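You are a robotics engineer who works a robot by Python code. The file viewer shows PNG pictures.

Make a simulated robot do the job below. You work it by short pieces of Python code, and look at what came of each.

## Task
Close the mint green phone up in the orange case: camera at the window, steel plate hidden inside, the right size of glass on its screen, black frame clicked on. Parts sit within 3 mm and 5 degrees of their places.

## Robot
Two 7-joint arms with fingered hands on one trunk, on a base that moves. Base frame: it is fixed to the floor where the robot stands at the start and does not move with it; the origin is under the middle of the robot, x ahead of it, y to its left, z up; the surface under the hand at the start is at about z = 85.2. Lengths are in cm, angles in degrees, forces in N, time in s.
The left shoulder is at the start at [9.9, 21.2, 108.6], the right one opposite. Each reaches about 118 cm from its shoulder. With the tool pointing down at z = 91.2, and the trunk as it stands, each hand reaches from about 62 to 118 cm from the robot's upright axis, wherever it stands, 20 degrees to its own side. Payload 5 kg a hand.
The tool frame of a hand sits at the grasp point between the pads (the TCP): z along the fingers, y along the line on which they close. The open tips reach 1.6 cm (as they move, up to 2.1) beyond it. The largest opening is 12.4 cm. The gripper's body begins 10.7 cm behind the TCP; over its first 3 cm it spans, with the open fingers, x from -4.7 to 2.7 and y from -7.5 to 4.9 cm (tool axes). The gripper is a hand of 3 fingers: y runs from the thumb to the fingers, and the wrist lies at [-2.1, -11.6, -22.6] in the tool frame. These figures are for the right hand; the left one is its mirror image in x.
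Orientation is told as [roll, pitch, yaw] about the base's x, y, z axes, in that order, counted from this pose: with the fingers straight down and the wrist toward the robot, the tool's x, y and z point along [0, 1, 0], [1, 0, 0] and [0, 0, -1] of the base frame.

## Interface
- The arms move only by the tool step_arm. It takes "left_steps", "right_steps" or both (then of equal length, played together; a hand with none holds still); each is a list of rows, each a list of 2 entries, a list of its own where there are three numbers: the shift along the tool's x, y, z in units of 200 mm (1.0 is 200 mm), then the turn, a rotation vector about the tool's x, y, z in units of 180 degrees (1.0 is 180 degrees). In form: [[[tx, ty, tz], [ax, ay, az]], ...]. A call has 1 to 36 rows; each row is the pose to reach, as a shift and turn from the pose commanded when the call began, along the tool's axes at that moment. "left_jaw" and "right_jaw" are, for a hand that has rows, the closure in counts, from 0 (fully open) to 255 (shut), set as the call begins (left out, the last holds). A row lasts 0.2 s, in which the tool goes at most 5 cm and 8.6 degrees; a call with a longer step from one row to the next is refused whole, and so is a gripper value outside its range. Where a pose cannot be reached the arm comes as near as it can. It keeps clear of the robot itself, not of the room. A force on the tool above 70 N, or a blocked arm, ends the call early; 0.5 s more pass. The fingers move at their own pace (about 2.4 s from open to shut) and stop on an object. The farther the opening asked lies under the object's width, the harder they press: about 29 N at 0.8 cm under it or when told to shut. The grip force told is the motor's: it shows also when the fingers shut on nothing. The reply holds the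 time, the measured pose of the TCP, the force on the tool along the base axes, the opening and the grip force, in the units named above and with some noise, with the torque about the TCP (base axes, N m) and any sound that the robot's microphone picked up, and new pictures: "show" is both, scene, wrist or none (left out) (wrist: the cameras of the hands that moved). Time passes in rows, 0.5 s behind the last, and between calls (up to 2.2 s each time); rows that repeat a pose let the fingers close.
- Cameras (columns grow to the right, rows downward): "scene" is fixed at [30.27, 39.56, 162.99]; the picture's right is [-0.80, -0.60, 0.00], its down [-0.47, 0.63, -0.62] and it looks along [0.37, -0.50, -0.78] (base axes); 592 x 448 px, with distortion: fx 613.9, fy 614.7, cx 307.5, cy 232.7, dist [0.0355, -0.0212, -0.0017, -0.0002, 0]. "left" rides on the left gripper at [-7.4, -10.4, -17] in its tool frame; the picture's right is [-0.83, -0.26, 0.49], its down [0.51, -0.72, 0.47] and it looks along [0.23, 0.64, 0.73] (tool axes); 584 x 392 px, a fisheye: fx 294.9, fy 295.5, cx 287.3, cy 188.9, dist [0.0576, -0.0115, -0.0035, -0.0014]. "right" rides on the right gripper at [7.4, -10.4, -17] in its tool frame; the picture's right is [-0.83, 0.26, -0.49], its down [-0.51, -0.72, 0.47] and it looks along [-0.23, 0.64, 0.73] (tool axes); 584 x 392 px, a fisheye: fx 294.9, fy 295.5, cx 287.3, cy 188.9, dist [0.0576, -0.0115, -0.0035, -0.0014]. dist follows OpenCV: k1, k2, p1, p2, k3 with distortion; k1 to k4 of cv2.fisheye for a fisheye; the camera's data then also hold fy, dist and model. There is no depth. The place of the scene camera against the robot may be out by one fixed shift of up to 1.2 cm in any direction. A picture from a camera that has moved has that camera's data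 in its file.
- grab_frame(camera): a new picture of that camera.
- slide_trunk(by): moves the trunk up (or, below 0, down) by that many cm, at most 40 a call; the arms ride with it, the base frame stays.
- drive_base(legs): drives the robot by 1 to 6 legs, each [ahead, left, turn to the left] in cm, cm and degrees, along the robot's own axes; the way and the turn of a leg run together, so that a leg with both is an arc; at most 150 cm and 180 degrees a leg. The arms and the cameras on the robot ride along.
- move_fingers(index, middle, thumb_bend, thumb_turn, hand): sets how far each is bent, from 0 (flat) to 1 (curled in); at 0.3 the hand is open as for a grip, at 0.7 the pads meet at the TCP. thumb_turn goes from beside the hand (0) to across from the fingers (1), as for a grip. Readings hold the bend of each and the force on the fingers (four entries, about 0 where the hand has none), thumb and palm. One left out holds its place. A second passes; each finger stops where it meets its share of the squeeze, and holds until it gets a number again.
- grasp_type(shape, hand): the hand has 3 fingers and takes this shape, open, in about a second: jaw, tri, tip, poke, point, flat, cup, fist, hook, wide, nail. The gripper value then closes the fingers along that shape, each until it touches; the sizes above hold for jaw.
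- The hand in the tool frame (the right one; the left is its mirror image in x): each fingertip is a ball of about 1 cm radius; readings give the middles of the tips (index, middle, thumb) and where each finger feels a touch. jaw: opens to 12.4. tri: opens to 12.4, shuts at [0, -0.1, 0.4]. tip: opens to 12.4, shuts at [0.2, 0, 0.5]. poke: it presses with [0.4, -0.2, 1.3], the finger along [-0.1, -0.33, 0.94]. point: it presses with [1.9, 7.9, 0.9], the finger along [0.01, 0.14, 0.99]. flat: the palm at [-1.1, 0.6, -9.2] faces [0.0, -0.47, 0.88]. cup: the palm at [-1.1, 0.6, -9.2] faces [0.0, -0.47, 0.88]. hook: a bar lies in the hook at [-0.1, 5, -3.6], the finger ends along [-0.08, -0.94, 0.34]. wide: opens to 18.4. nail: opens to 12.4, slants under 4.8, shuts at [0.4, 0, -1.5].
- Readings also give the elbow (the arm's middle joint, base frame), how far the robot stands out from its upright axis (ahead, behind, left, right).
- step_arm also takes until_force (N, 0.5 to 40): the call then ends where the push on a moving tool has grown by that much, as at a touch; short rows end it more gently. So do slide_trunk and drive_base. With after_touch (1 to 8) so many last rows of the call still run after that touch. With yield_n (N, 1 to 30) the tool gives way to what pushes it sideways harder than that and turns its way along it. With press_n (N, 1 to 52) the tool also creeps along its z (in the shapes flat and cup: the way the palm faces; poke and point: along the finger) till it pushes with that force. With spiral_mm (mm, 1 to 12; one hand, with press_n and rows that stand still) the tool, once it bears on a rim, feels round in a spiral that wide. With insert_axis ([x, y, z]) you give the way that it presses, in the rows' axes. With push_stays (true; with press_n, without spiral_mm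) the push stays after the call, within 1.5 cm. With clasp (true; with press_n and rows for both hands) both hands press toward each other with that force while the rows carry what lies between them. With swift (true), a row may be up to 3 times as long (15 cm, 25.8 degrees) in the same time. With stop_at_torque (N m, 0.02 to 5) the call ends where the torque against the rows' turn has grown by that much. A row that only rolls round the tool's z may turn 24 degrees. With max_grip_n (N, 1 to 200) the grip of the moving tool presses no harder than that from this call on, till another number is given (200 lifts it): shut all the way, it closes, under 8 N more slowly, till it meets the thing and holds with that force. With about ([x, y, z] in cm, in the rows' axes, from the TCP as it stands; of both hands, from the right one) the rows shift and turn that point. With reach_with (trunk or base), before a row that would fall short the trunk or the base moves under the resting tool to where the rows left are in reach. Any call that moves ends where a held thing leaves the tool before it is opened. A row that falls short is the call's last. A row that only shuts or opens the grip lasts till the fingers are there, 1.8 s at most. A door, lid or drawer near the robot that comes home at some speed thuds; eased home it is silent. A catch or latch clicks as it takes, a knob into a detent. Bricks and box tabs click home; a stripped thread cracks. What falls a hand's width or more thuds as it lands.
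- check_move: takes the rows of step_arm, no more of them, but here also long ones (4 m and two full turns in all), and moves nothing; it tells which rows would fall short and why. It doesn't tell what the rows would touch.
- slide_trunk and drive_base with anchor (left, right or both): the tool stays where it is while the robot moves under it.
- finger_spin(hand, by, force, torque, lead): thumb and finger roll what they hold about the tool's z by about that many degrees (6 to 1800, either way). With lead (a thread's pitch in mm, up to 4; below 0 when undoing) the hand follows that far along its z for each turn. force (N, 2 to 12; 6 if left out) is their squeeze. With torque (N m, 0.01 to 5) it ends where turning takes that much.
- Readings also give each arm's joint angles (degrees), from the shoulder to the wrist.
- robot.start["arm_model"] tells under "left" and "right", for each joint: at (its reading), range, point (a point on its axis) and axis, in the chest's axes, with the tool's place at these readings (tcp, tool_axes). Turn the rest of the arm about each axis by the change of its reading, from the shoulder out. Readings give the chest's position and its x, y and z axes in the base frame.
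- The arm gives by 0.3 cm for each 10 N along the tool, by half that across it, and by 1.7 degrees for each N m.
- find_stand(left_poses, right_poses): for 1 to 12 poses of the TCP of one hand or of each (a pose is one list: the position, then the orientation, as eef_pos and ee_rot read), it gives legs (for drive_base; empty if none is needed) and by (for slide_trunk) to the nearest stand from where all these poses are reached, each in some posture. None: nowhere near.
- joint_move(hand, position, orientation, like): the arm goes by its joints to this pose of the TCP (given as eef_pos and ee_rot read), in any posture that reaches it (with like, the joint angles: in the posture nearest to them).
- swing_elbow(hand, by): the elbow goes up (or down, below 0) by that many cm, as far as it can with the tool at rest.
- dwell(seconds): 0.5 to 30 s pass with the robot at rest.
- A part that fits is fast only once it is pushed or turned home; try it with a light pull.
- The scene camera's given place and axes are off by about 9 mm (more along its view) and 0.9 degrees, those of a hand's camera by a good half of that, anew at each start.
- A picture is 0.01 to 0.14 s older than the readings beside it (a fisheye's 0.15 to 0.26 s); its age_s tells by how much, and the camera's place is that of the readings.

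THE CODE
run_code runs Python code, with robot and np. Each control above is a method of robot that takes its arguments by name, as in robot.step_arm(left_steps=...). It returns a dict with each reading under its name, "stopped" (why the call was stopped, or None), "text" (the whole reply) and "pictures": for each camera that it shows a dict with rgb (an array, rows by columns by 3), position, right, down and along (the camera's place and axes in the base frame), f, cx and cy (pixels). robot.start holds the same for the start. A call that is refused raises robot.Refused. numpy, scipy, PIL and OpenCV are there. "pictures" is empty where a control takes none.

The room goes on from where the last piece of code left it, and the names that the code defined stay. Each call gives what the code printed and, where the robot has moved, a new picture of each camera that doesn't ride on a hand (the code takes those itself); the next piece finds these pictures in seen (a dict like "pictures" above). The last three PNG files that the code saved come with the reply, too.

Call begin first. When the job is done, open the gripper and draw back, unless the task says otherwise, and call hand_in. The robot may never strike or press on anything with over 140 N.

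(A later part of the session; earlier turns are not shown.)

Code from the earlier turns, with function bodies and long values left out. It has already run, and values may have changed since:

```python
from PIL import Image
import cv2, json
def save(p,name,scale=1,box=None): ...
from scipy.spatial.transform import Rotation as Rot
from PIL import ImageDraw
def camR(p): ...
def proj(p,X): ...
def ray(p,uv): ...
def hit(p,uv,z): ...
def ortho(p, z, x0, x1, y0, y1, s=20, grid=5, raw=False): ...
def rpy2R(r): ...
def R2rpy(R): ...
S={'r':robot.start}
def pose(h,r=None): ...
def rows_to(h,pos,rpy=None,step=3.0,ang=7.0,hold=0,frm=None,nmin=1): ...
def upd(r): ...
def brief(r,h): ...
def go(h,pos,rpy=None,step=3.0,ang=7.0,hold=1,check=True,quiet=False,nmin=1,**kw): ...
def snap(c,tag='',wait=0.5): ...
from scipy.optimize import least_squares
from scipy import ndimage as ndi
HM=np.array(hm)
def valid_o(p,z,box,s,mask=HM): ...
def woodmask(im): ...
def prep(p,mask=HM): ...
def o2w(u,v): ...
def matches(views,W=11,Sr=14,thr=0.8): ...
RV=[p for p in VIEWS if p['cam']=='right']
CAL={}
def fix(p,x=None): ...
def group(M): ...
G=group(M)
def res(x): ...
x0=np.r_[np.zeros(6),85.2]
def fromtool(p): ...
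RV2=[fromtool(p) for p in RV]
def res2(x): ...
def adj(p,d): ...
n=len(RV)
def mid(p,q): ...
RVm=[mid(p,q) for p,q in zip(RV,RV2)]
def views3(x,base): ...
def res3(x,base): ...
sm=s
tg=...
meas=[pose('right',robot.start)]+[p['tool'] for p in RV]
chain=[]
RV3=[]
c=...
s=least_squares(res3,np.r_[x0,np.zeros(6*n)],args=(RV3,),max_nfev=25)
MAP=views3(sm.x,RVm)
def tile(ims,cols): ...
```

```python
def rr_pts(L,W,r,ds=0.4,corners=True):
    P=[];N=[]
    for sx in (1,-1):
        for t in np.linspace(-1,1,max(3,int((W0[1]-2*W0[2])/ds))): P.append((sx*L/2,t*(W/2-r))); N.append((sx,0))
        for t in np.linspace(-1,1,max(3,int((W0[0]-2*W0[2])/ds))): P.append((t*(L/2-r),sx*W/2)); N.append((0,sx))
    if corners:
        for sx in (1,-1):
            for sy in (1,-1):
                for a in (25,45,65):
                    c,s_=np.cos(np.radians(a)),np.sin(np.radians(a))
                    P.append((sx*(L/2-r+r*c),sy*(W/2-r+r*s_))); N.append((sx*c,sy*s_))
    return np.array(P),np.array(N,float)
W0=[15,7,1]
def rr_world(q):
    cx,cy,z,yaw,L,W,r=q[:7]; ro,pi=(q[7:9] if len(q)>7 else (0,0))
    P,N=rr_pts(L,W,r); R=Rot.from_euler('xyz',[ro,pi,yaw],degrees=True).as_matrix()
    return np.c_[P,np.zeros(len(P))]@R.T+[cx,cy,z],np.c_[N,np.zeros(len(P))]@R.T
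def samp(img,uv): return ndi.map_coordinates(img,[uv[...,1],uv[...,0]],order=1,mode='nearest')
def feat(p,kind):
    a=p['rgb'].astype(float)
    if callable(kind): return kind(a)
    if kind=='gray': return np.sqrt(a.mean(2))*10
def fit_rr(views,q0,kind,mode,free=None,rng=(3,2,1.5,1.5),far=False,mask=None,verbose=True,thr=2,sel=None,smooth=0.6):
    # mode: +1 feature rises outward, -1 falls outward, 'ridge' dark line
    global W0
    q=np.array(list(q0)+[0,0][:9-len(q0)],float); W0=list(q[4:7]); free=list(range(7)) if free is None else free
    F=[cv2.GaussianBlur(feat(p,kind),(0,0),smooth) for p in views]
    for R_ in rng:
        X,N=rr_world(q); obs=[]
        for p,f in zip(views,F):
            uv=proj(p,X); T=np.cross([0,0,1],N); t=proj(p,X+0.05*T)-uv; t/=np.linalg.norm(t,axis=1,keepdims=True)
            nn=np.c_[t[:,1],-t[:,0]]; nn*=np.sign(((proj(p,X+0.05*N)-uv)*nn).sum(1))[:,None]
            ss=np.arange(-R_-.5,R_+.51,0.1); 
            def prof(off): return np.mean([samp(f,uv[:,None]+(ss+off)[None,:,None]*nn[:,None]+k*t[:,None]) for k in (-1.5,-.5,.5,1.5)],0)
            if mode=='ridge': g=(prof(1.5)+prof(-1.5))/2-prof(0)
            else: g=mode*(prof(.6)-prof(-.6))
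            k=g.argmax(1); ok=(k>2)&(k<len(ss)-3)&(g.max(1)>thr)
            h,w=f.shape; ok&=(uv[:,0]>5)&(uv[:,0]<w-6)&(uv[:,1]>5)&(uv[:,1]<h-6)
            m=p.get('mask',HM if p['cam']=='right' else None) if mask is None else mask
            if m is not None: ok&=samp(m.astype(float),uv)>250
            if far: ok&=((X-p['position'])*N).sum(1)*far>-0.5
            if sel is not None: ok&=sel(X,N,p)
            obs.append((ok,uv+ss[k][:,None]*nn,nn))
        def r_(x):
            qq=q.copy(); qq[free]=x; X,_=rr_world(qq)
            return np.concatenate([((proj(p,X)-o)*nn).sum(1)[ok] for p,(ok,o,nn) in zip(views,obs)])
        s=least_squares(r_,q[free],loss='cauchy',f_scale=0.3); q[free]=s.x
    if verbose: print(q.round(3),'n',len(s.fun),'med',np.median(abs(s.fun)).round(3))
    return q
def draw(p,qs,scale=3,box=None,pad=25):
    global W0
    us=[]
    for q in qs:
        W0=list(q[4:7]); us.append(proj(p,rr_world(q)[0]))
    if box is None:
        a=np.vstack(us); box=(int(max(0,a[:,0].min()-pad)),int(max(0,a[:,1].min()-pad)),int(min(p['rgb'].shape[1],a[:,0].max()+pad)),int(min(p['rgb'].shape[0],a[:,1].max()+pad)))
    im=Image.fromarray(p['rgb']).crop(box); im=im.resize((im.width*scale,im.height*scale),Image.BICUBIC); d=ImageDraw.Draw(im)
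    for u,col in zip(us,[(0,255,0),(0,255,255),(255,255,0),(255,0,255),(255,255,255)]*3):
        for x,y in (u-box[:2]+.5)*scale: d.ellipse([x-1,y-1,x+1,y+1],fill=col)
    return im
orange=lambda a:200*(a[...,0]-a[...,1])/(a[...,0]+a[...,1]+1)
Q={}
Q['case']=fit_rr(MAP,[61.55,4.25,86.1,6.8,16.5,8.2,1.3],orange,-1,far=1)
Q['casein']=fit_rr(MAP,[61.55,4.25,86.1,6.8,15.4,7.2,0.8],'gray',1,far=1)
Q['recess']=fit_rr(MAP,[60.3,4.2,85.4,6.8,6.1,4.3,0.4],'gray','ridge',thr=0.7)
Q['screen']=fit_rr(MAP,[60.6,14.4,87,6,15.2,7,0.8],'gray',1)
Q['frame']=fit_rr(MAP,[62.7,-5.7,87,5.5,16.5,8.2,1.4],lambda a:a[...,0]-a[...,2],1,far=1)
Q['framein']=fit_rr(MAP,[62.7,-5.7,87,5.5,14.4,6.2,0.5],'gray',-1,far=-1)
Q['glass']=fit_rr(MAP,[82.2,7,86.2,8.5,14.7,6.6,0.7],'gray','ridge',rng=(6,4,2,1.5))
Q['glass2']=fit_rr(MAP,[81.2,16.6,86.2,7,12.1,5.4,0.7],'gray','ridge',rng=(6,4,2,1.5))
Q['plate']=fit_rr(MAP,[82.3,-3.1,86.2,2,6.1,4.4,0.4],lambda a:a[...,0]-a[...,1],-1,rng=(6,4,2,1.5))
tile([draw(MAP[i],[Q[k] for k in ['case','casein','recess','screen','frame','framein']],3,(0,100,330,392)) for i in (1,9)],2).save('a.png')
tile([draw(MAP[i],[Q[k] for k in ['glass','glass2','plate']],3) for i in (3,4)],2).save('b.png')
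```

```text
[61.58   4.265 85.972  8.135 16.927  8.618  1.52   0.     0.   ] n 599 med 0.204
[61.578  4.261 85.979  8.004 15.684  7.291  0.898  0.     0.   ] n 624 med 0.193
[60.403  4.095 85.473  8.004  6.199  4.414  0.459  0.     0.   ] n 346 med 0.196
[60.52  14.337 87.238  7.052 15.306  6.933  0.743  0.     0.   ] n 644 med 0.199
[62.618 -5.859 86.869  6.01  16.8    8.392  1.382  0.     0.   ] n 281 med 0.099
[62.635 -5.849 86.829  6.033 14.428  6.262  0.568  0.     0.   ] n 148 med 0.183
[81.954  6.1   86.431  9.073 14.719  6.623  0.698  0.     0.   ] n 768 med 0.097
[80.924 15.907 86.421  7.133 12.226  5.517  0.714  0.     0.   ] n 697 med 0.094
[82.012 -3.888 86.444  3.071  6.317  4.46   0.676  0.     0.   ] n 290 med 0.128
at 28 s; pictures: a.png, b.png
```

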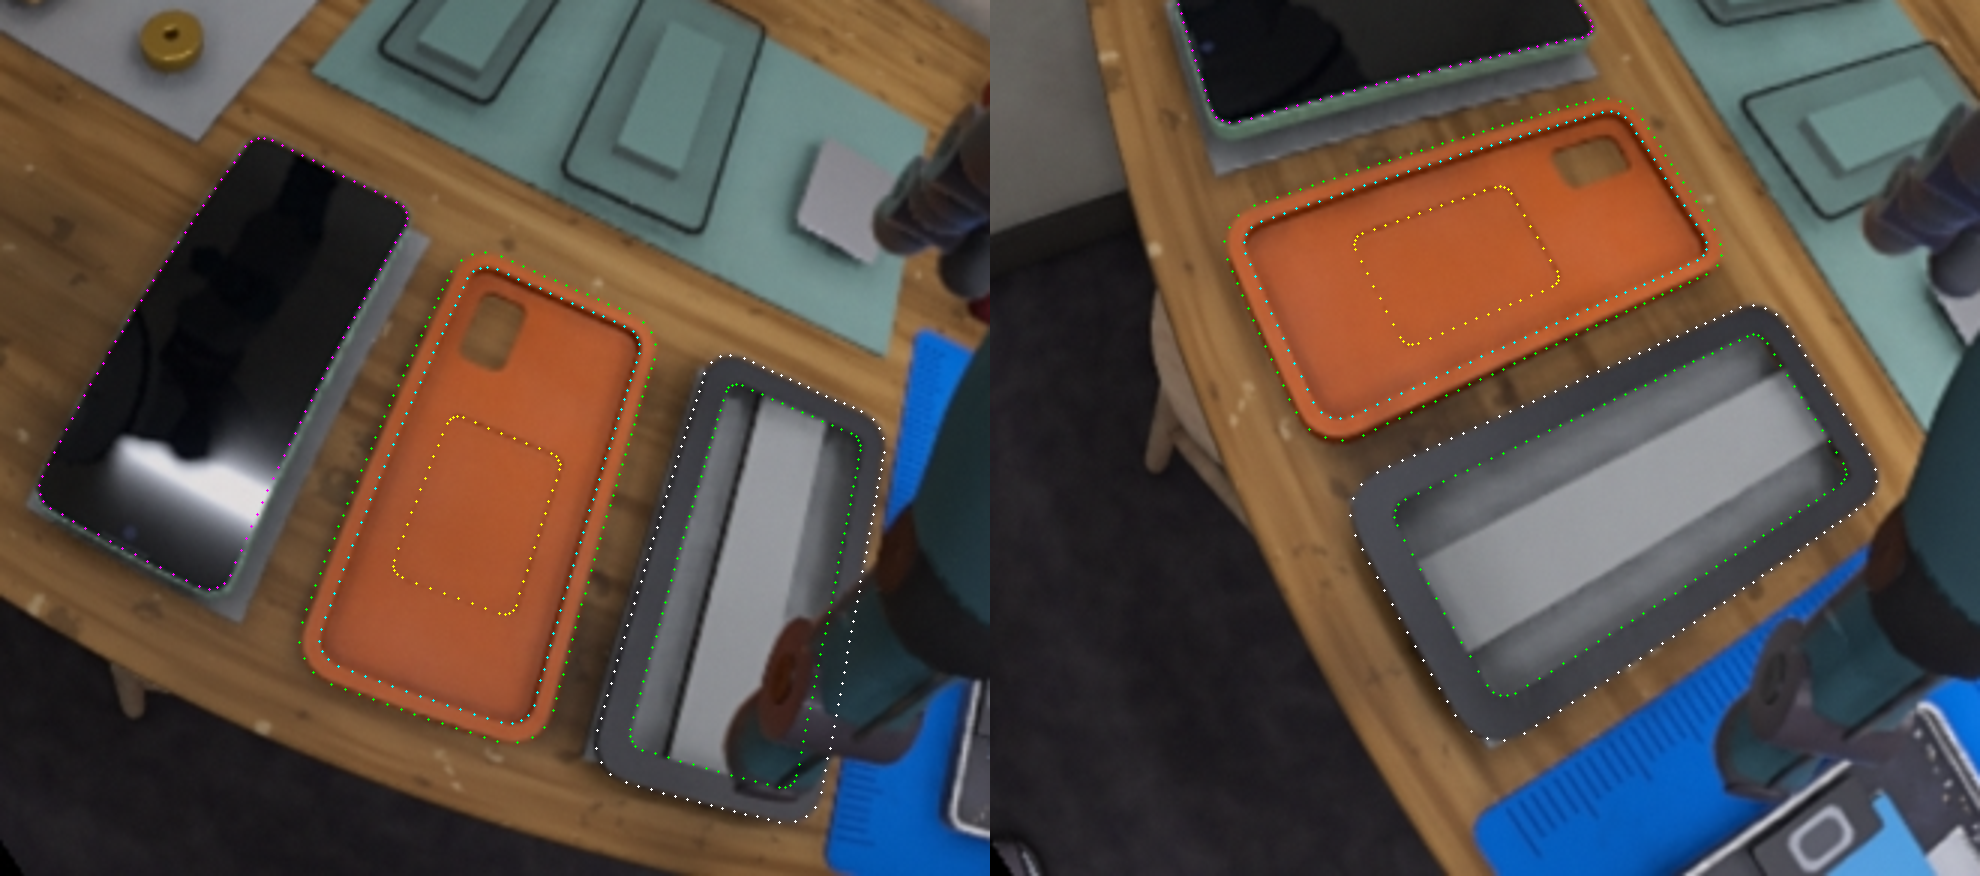

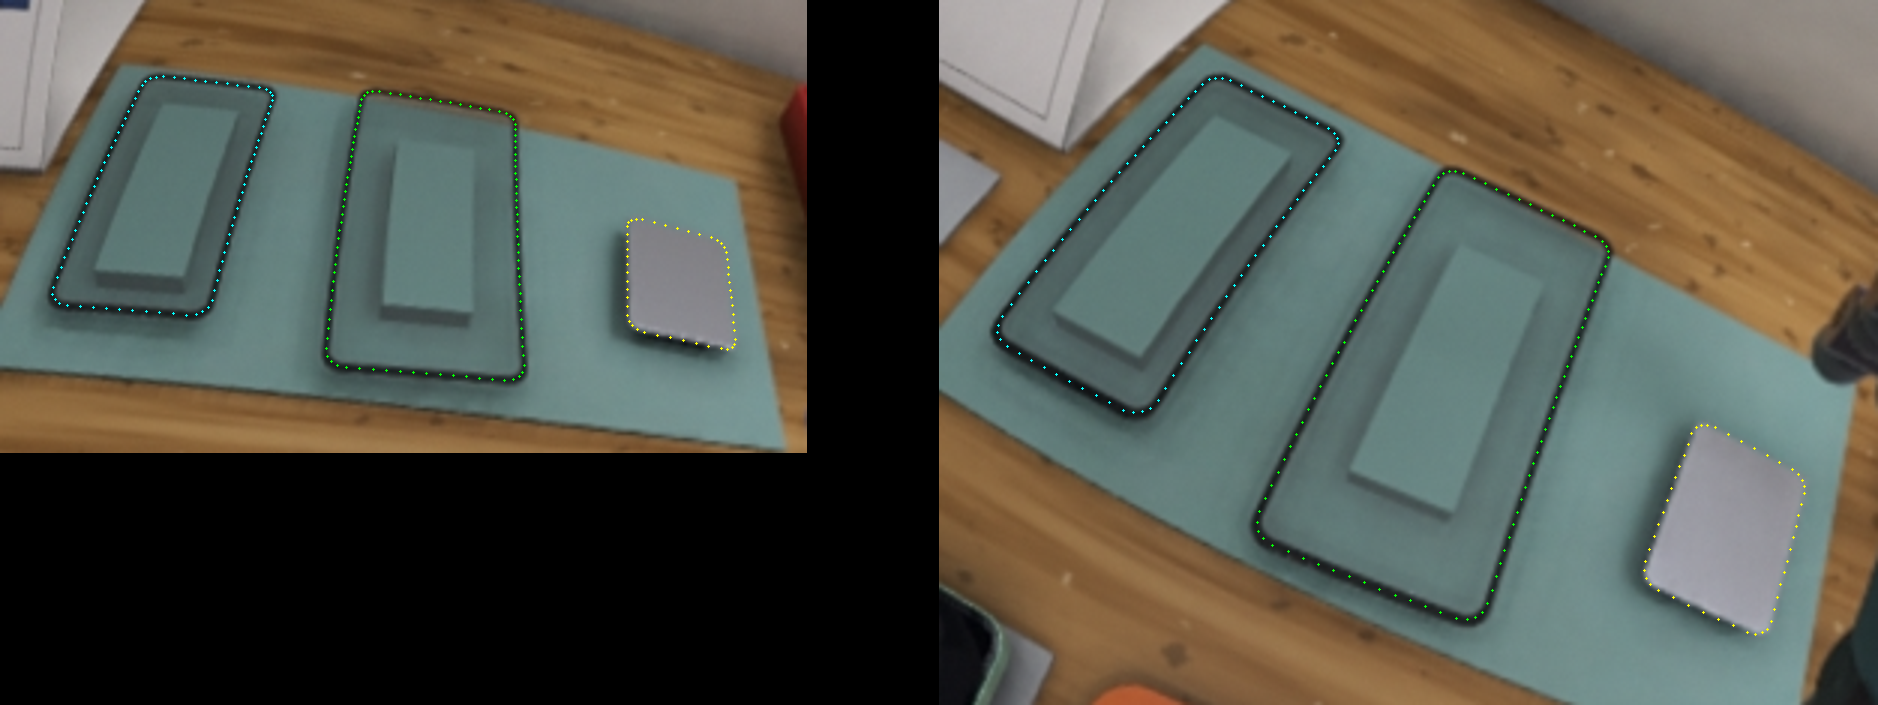

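```python
def jaw(h,v,n=3,**kw):
    return upd(robot.step_arm(**{h+'_steps':[[[0,0,0],[0,0,0]]]*n,h+'_jaw':int(v)},**kw))
ims=[]
for sh in ['jaw','nail']:
    upd(robot.grasp_type(shape=sh,hand='right'))
    for v in [60,100,130,160,180,200]:
        r=jaw('right',v)
        print(sh,v,r['right_grip_width'],r['right_fingertips'],r['right_bend'])
        if v in (100,160,180):
            p=snap('right',sh+str(v)); ims.append(Image.fromarray(p['rgb']).crop((200,130,420,380)).resize((550,625),Image.BICUBIC))
tile(ims,3).save('a.png')
```

```text
jaw 60 9.33 [[0.73, 5.7, 0.54], [-1.46, 5.7, 0.5], [-0.06, -5.71, 0.43]] [0.4, 0.4, 0.4, 0.99]
jaw 100 7.49 [[0.77, 4.65, 0.53], [-1.5, 4.67, 0.56], [0.02, -4.82, 0.41]] [0.46, 0.46, 0.46, 1.0]
jaw 130 6.06 [[0.84, 3.88, 0.43], [-1.57, 4.01, 0.58], [-0.03, -4.05, 0.41]] [0.51, 0.5, 0.51, 1.0]
jaw 160 4.75 [[0.84, 3.34, 0.46], [-1.57, 3.32, 0.4], [0.0, -3.33, 0.33]] [0.55, 0.55, 0.54, 1.0]
jaw 180 3.27 [[0.83, 2.66, 0.55], [-1.43, 2.67, 0.48], [0.0, -2.69, 0.4]] [0.59, 0.59, 0.6, 1.0]
jaw 200 2.52 [[0.76, 2.22, 0.43], [-1.47, 2.28, 0.52], [-0.07, -2.36, 0.4]] [0.62, 0.62, 0.62, 1.0]
nail 60 9.65 [[0.05, 5.72, 0.48], [-1.34, -0.45, -5.67], [-0.06, -5.78, 0.39]] [0.39, 0.93, 0.38, 0.99]
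nail 100 7.64 [[-0.03, 4.78, 0.51], [-1.31, -0.43, -5.62], [-0.04, -4.89, 0.39]] [0.45, 0.93, 0.45, 1.0]
nail 130 6.07 [[0.03, 3.98, -0.33], [-1.31, -0.43, -5.62], [0.11, -4.1, -0.58]] [0.54, 0.93, 0.45, 1.0]
nail 160 4.8 [[0.29, 3.27, -1.44], [-1.26, -0.42, -5.75], [0.18, -3.43, -1.56]] [0.65, 0.93, 0.45, 1.0]
nail 180 3.64 [[0.39, 2.9, -1.53], [-1.32, -0.4, -5.61], [0.31, -2.91, -1.62]] [0.7, 0.93, 0.5, 1.0]
nail 200 2.66 [[0.41, 2.31, -1.49], [-1.31, -0.42, -5.74], [0.27, -2.32, -1.61]] [0.71, 0.93, 0.5, 1.0]
at 51 s; pictures: scene, a.png
```

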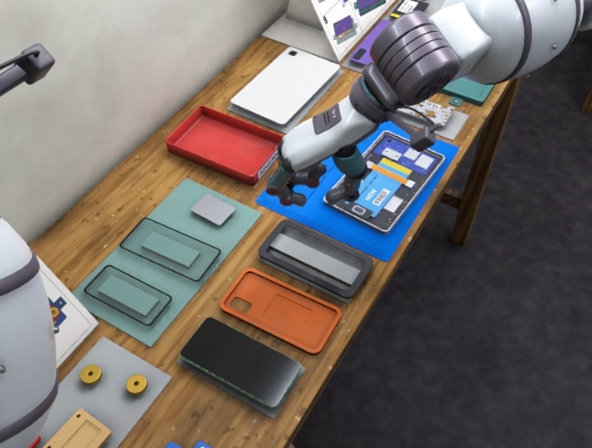

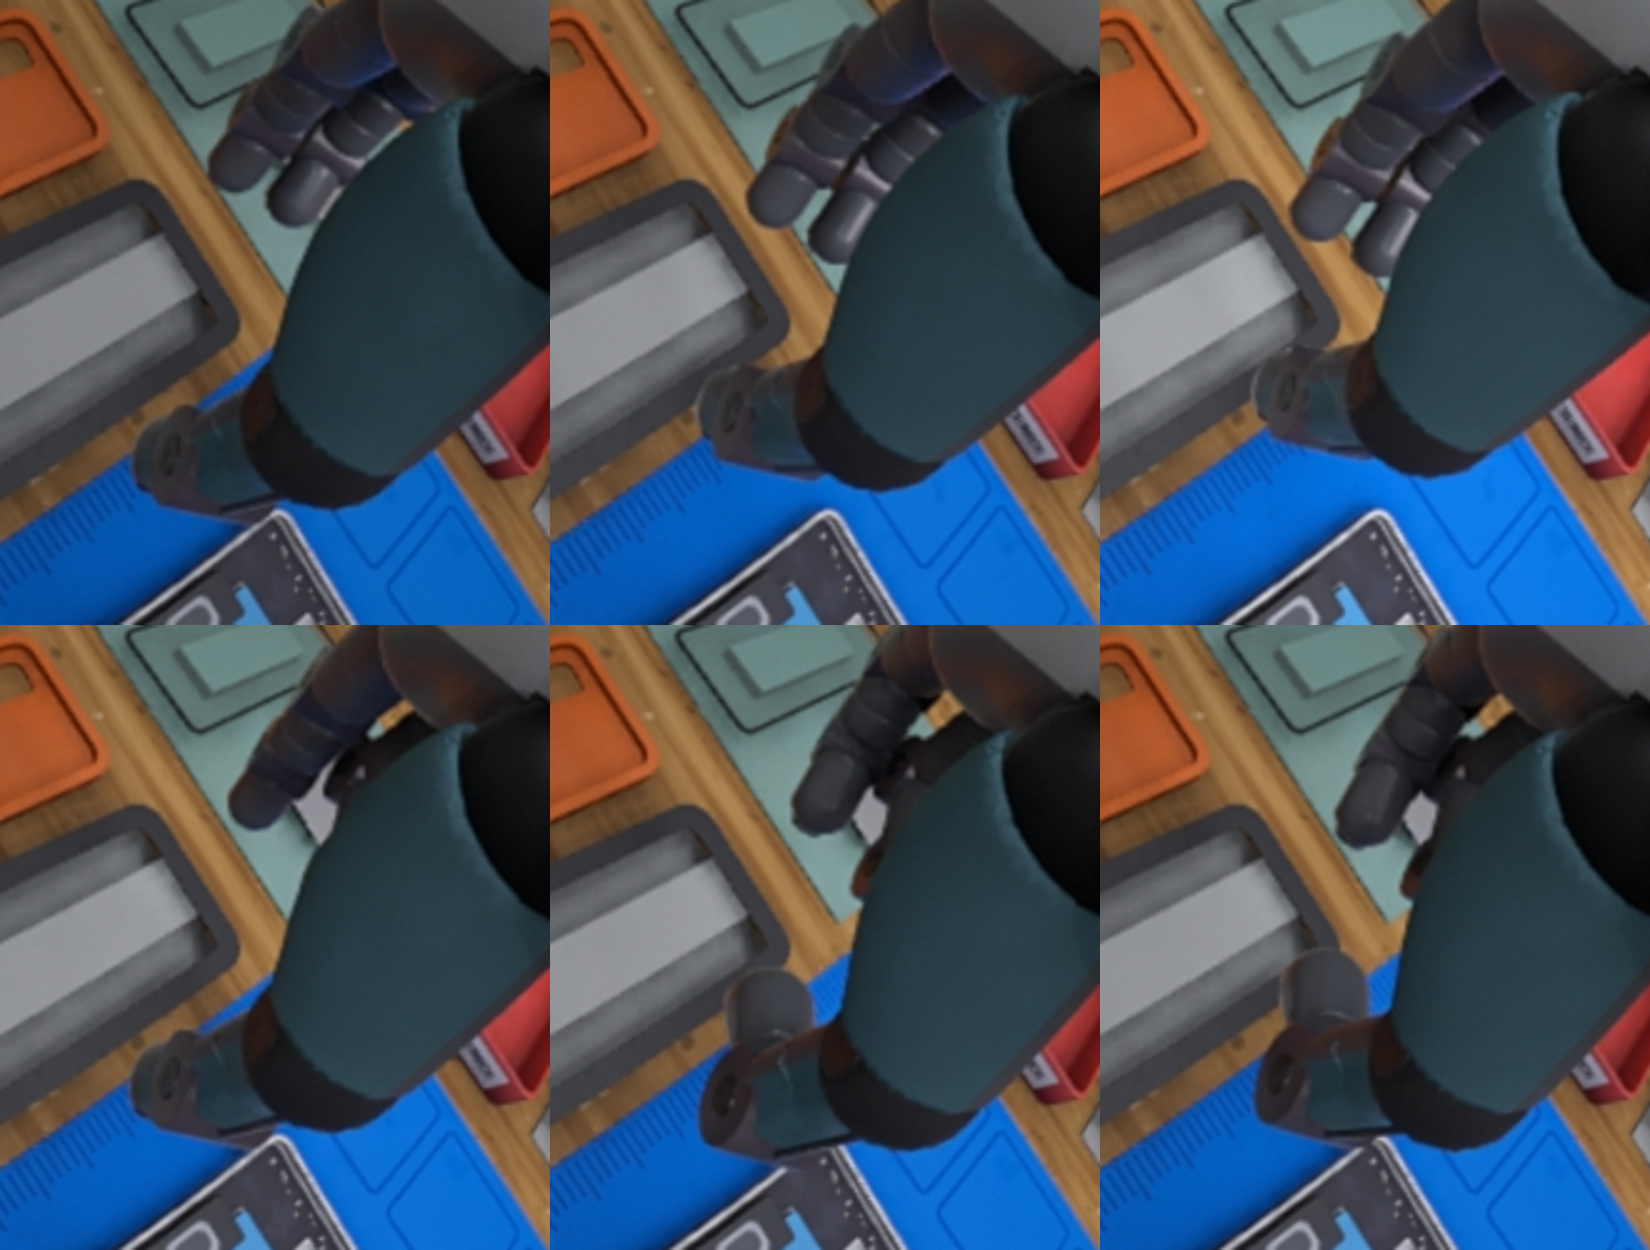

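```python
upd(robot.grasp_type(shape='jaw',hand='right'))
go('right',[64,-12,97],[0,0,40])
go('left',[70,16,114],[0,0,-36])
go('left',[64,8,106],[0,0,-36])
ims=[];LV=[]
for sh,v in [('jaw',110),('jaw',165),('nail',110),('nail',165)]:
    if S['r']['left_shape']!=sh: upd(robot.grasp_type(shape=sh,hand='left'))
    r=jaw('left',v,6); p=fix(snap('right',sh)); p['L']=pose('left'); p['Lt']=S['r']['left_fingertips']; LV.append(p); print(r['left_fingertips'],r['left_grip_width'])
def tool_ortho(p,t,R,y0=-8,y1=8,z0=-6,z1=3,s=50,x=0):
    ys=y0+(np.arange(int((y1-y0)*s))+.5)/s; zs=z0+(np.arange(int((z1-z0)*s))+.5)/s
    ZZ,YY=np.meshgrid(zs,ys,indexing='ij'); X=np.stack([YY*0+x,YY,ZZ],-1)@R.T+t
    uv=proj(p,X).astype(np.float32); im=Image.fromarray(cv2.remap(p['rgb'],uv[...,0],uv[...,1],cv2.INTER_CUBIC)); d=ImageDraw.Draw(im)
    for y in range(y0,y1+1):
        for z in range(z0,z1+1):
            u,v=(y-y0)*s,(z-z0)*s; c=(255,0,0) if y==0 or z==0 else (255,255,0); d.line([u-2,v,u+2,v],fill=c); d.line([u,v-2,u,v+2],fill=c)
    return im
ims=[]
for p in LV:
    im=tool_ortho(p,*p['L']); d=ImageDraw.Draw(im)
    for t in p['Lt']:
        u,v=(t[1]+8)*50,(t[2]+6)*50; d.ellipse([u-3,v-3,u+3,v+3],fill=(0,255,0))
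    ims.append(im)
tile(ims,2).save('a.png'); save(LV[-1],'b.png',2)
```

```text
right t 52.8 pos [63.93, -12.18, 97.06] rot [0.1, 0.1, 39.6] F [-0.5, -0.2, 1.1] w 11.46 gf 0.0 J [137.9, 59.3, -87.8, 126.5, -96.2, 64.1, -148.3] stop None
left t 54.6 pos [70.03, 15.99, 113.77] rot [0.1, 0.3, -36.1] F [0.1, -0.1, 0.3] w 12.37 gf 0.0 J [118.6, 43.7, -41.0, 109.1, 82.1, -99.7, 22.4] stop None
left t 56.1 pos [64.04, 7.96, 106.2] rot [0.0, -0.3, -36.0] F [-0.1, 0.6, 0.1] w 12.37 gf 0.0 J [113.0, 41.2, -44.1, 122.8, 76.6, -97.4, 35.5] stop None
[[-0.78, 4.5, 0.54], [1.43, 4.47, 0.54], [-0.02, -4.56, 0.38]] 7.04
[[-0.78, 3.18, 0.57], [1.48, 3.19, 0.49], [0.04, -3.32, 0.39]] 4.26
[[-0.07, 4.49, 0.4], [1.3, -0.35, -5.65], [0.03, -4.6, 0.16]] 7.08
[[-0.31, 3.06, -1.42], [1.3, -0.35, -5.65], [-0.24, -3.17, -1.59]] 4.28
at 68 s; pictures: scene, a.png, b.png
```

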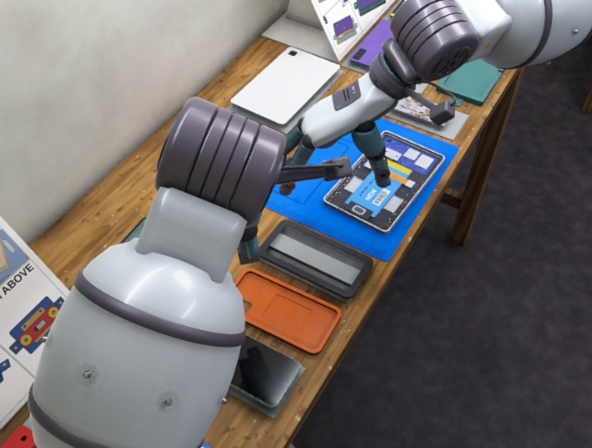

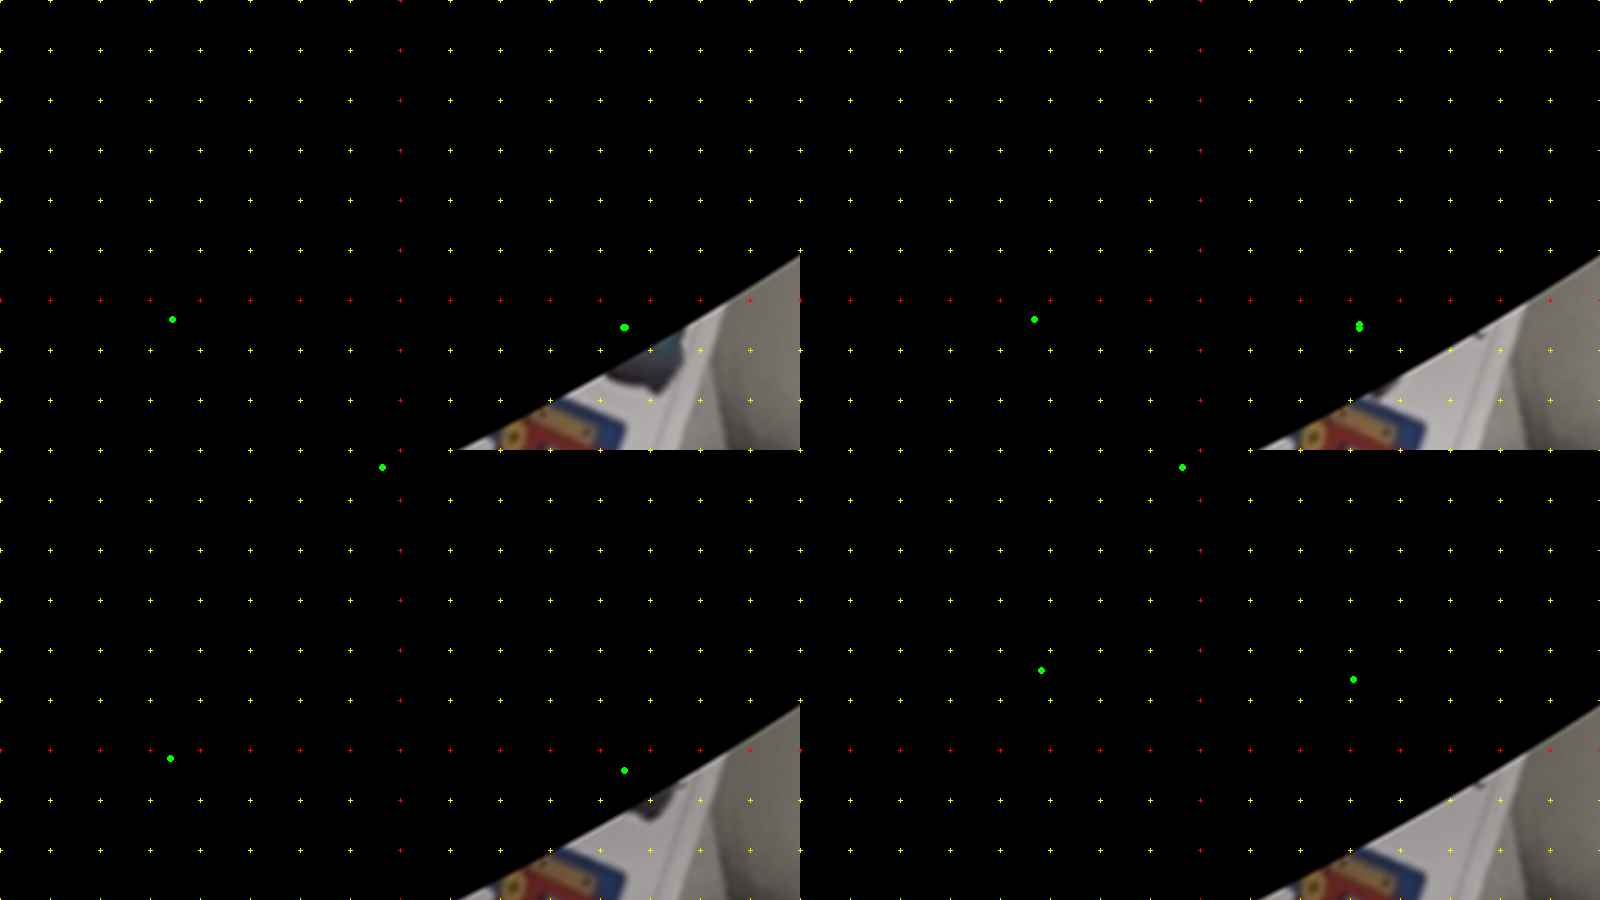

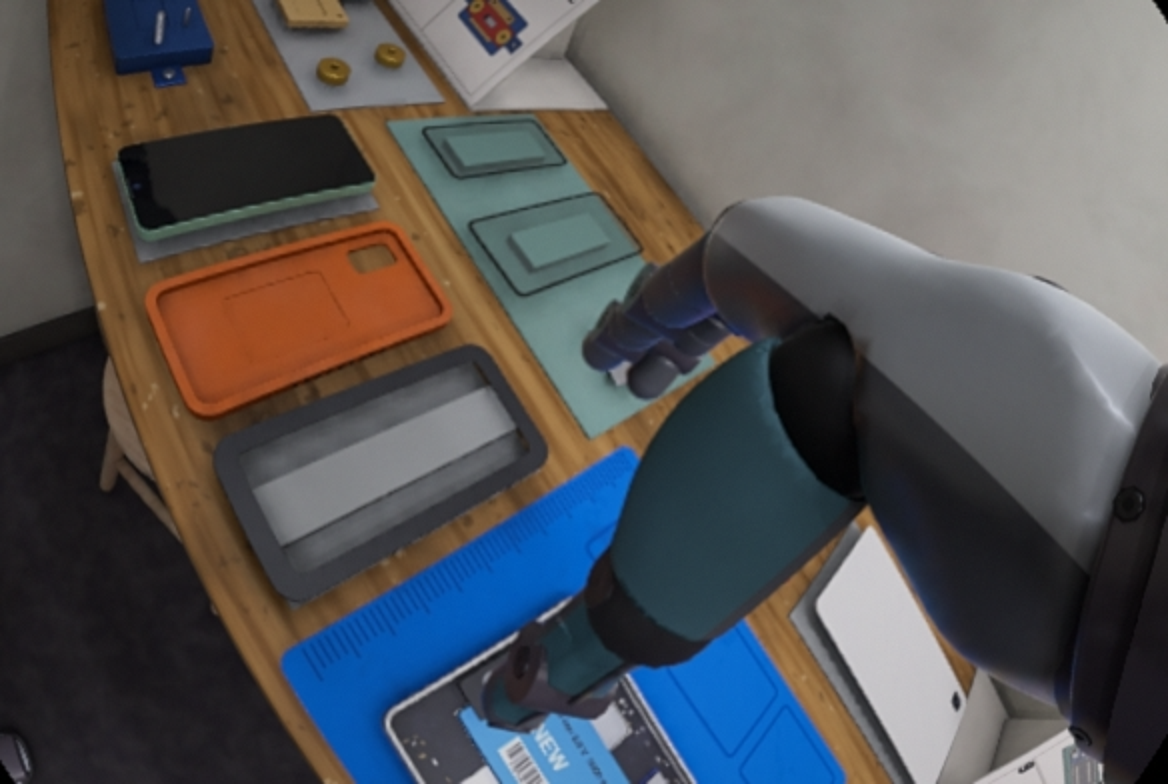

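```python
Rl=rpy2R([0,0,-36])@Rot.from_euler('y',-25,degrees=True).as_matrix()
print(Rl.round(2))
go('left',[64,3,99],R2rpy(Rl))
LV=[]
for sh,v in [('nail',165),('nail',110),('jaw',110),('jaw',165)]:
    if S['r']['left_shape']!=sh: upd(robot.grasp_type(shape=sh,hand='left'))
    r=jaw('left',v,6); p=fix(snap('right',sh)); p['L']=pose('left'); p['Lt']=S['r']['left_fingertips']; LV.append(p); print(r['left_fingertips'],r['left_grip_width'])
ims=[]
for p in LV:
    im=tool_ortho(p,*p['L']); d=ImageDraw.Draw(im)
    for t in p['Lt']:
        u,v=(t[1]+8)*50,(t[2]+6)*50; d.ellipse([u-3,v-3,u+3,v+3],fill=(0,255,0))
    ims.append(im)
tile(ims,2).save('a.png'); save(LV[0],'b.png',2)
```

```text
[[ 0.53  0.81 -0.25]
 [ 0.73 -0.59 -0.34]
 [-0.42  0.   -0.91]]
left t 71.9 pos [64.14, 3.05, 99.0] rot [-25.0, 0.0, -35.8] F [-0.7, -0.1, -0.5] w 4.28 gf 0.0 J [97.6, 41.0, -39.8, 119.6, 82.8, -82.5, 39.5] stop None
[[-0.31, 3.06, -1.42], [1.3, -0.35, -5.65], [-0.3, -3.26, -1.61]] 4.28
[[-0.03, 4.47, 0.35], [1.3, -0.35, -5.65], [0.07, -4.46, 0.2]] 7.08
[[-0.82, 4.44, 0.49], [1.55, 4.52, 0.48], [0.07, -4.68, 0.33]] 7.1
[[-0.79, 3.13, 0.47], [1.54, 3.22, 0.47], [0.04, -3.33, 0.31]] 4.43
at 83 s; pictures: scene, a.png, b.png
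```

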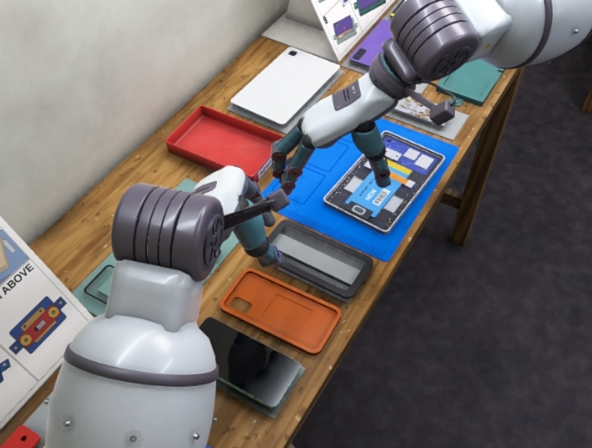

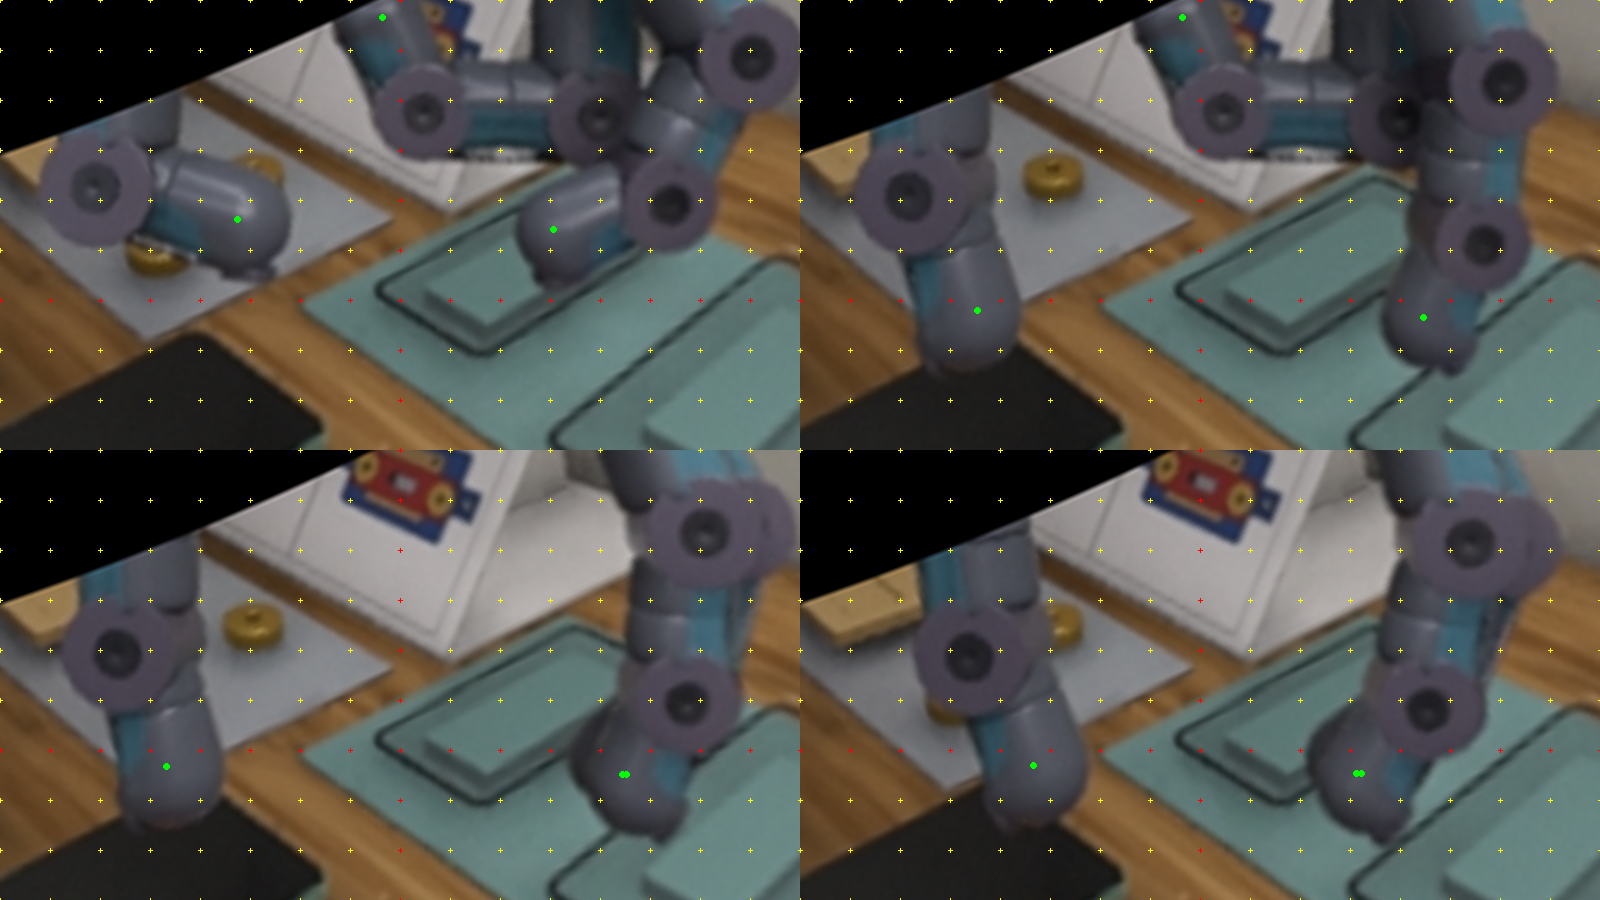

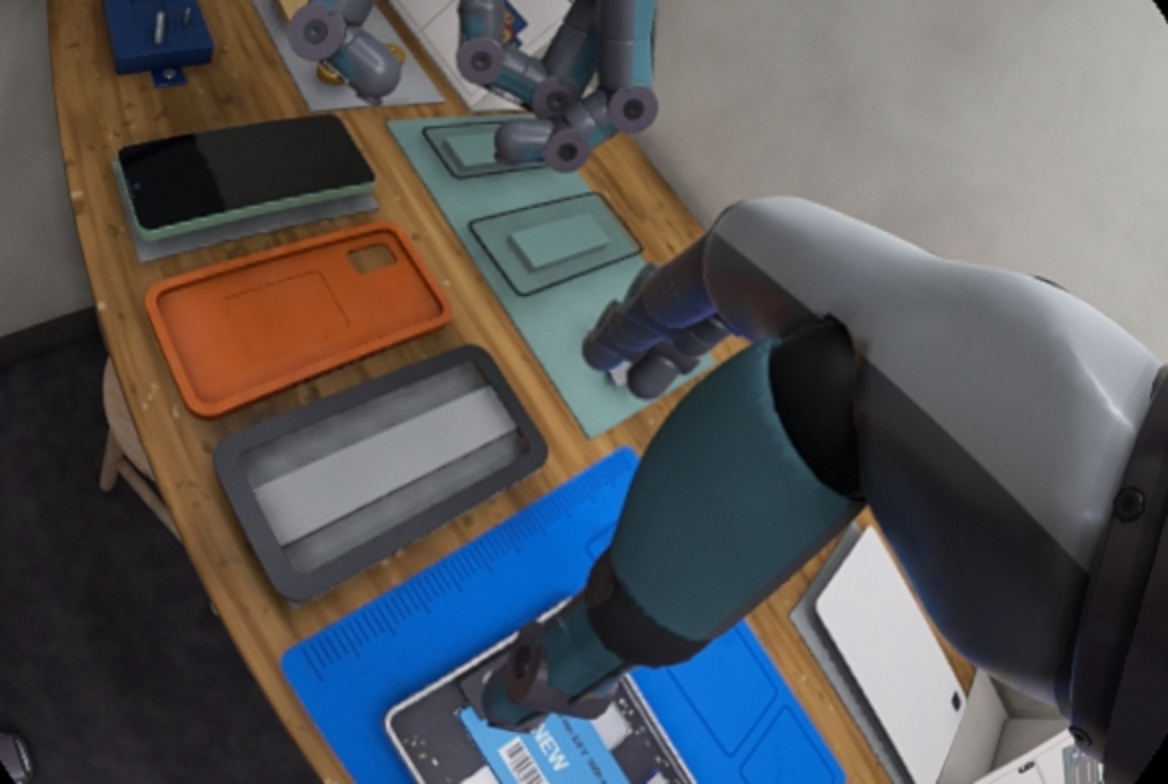

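```python
go('left',[68,22,112],[0,0,-36])
go('left',[68,36,116],[0,0,-36])
jaw('left',0,4)
go('right',[72,-15,112],[0,0,40])
# kinematic model
AM=robot.start['arm_model']
def fk(h,J,r=None):
    r=r or S['r']; m=AM[h]; R=np.eye(3); t=np.zeros(3); pts=[]
    for a,p,j,j0 in zip(m['axis'],m['point'],J,m['at']):
        a=np.array(a);p=np.array(p); pts.append(R@p+t)
        Ri=Rot.from_rotvec(a/np.linalg.norm(a)*(j-j0),degrees=True).as_matrix()
        t=t+R@(p-Ri@p); R=R@Ri
    C=np.array(r['chest axes']).T; c=np.array(r['chest position'])
    return C@(R@np.array(m['tcp'])+t)+c, C@R@np.array(m['tool_axes']).T, [C@p+c for p in pts]
print(fk('right',S['r']['right_joint angles'])[:2])
def ik(h,pos,rpy,J0):
    lo,hi=np.array(AM[h]['range']).T; Rt=rpy2R(rpy)
    def f(J):
        p,R,_=fk(h,J); return np.r_[p-pos,Rot.from_matrix(R@Rt.T).as_rotvec(degrees=True),0.003*(J-J0)]
    s=least_squares(f,np.clip(J0,lo+1,hi-1),bounds=(lo,hi)); return s.x.round(0),np.abs(s.fun[:6]).max().round(2),fk(h,s.x)[2][3].round(0)
for pos,y,J0 in [([72,-15,112],95,[125,50,-60,115,75,-60,-10]),([61,4,87],98,[125,50,-60,115,75,-60,-10]),([82,-4,86],93,[125,50,-60,115,75,-60,-10]),([60.5,14,87],97,[125,50,-60,115,75,-60,-10]),([60.5,14,87],-83,[125,20,-60,115,75,-100,160]),([60.5,14,97],7,[125,20,-60,115,75,-100,80])]:
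    print(pos,y,ik('right',np.array(pos),[0,0,y],np.array(J0,float)))
```

```text
left t 86.9 pos [66.14, 12.77, 105.64] rot [-12.1, 0.1, -35.9] F [0.3, -0.1, -0.1] w 4.44 gf 0.1 J [105.8, 46.6, -37.2, 116.9, 85.6, -91.8, 30.3] stop stopped in row 6 (left hand): the arm was blocked (forearm on something outside); the commanded pose is now the measured one
left t 88.5 pos [66.24, 13.32, 106.06] rot [-11.8, 0.2, -36.3] F [-0.2, 0.5, -0.9] w 4.44 gf 0.0 J [103.8, 44.8, -33.4, 116.7, 84.4, -95.0, 29.2] stop stopped in row 2 (left hand): the arm was blocked (forearm on something outside); the commanded pose is now the measured one
right t 92.8 pos [72.14, -14.99, 112.25] rot [0.2, 0.3, 39.9] F [-0.2, -0.1, -1.1] w 11.46 gf 0.0 J [146.8, 52.7, -82.6, 106.3, -81.2, 73.4, -162.6] stop None
(array([ 72.04679553, -14.87635812, 112.27539333]), array([[-0.64303537,  0.76578944, -0.00712295],
       [ 0.76579659,  0.64308333,  0.00206525],
       [ 0.00619088, -0.00409833, -0.99995961]]))
[72, -15, 112] 95 (array([125.,  41., -54.,  89., 115., -97., -38.]), np.float64(0.0), array([ 48., -51., 109.]))
[61, 4, 87] 98 (array([111.,  37., -70., 114.,  98., -71., -25.]), np.float64(0.0), array([ 49., -47.,  99.]))
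[82, -4, 86] 93 (array([111.,  31., -63.,  80., 100., -80., -48.]), np.float64(0.0), array([ 52., -43.,  98.]))
[60.5, 14, 87] 97 (array([113.,  26., -73., 109.,  93., -69., -17.]), np.float64(0.0), array([ 54., -39.,  99.]))
[60.5, 14, 87] -83 (array([ 155.,   -5., -116.,   98.,  113.,  -98.,  172.]), np.float64(0.0), array([ 52., -14., 129.]))
[60.5, 14, 97] 7 (array([ 125.,   17.,  -74.,  121.,   59., -106.,   87.]), np.float64(0.0), array([ 57., -32., 108.]))
at 93 s; hardest press of base, trunk or arm so far: 49 N; pictures: scene
```

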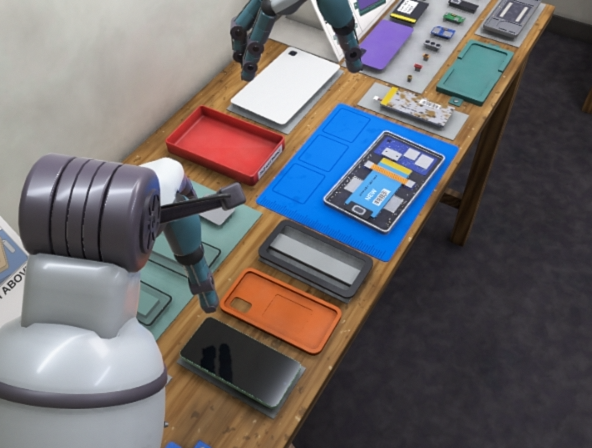

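```python
r=S['r']; print(r['text'])
print(np.round(fk('left',r['left_joint angles'])[2],1))
print('before',np.round(fk('left',[97.6, 41.0, -39.8, 119.6, 82.8, -82.5, 39.5])[2],1))
p=snap('right',wait=0); save(p,'a.png',2)
p=snap('left',wait=0); save(p,'b.png',2)
```

```text
time_s: 92.8
left_eef_pos: [66.21, 13.35, 106.1]
left_ee_rot: [-11.7, 0.1, -36.1]
left_force: [0.4, -0.5, -0.5]
left_moment: [0.01, 0.02, 0.0]
left_grip_width: 12.16
left_gripper_force: 0.1
left_shape: jaw
left_bend: [0.3, 0.3, 0.32, 0.97]
left_finger forces: [0.0, 0.1, 0.1, 0.1, 0.0, 0.0]
left_fingertips: [[-0.87, 7.09, 0.38], [1.47, 7.09, 0.57], [-0.01, -7.17, 0.21]]
left_joint angles: [104.2, 44.7, -33.4, 116.6, 84.6, -95.2, 29.3]
left_elbow: [44.23, 53.52, 97.32]
right_eef_pos: [72.14, -14.99, 112.25]
right_ee_rot: [0.2, 0.3, 39.9]
right_force: [-0.2, -0.1, -1.1]
right_moment: [0.0, 0.03, 0.01]
right_grip_width: 11.46
right_gripper_force: 0.0
right_shape: jaw
right_bend: [0.31, 0.3, 0.34, 0.97]
right_finger forces: [0.0, 0.1, 0.0, 0.1, 0.1, 0.1]
right_fingertips: [[0.84, 7.15, 0.36], [-1.58, 7.13, 0.36], [0.04, -7.24, 0.23]]
right_joint angles: [146.8, 52.7, -82.6, 106.3, -81.2, 73.4, -162.6]
right_elbow: [39.63, -57.28, 119.47]
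right joints allow a turn about the tool's z of: [130.0, 0.0]
trunk travel left (down, up): [-27.2, 29.2]
robot x, y, heading: [-0.1, 0.04, -0.2]
stands out: [81.2, 29.8, 63.1, 65.5]
chest position: [8.42, -0.01, 109.27]
chest axes: [[0.8046, -0.0017, -0.5938], [0.0021, 1.0, 0.0], [0.5938, -0.0012, 0.8046]]
hardest press of base, trunk or arm so far: 49 N
stops so far: 2
[[ 10.1  12.8 108.1]
 [ 10.1  21.2 108.1]
 [ 19.5  31.2 104.2]
 [ 44.   53.3  97.5]
 [ 51.6  45.6 107.2]
 [ 60.8  25.6 127.7]
 [ 62.9  22.9 123.4]]
before [[ 10.1  12.8 108.1]
 [ 10.1  21.2 108.1]
 [ 19.6  30.6 102.9]
 [ 44.4  50.7  92.4]
 [ 52.2  41.4 100.4]
 [ 61.6  19.  118.1]
 [ 63.2  15.6 114.1]]
at 95 s; hardest press of base, trunk or arm so far: 49 N; pictures: a.png, b.png
```

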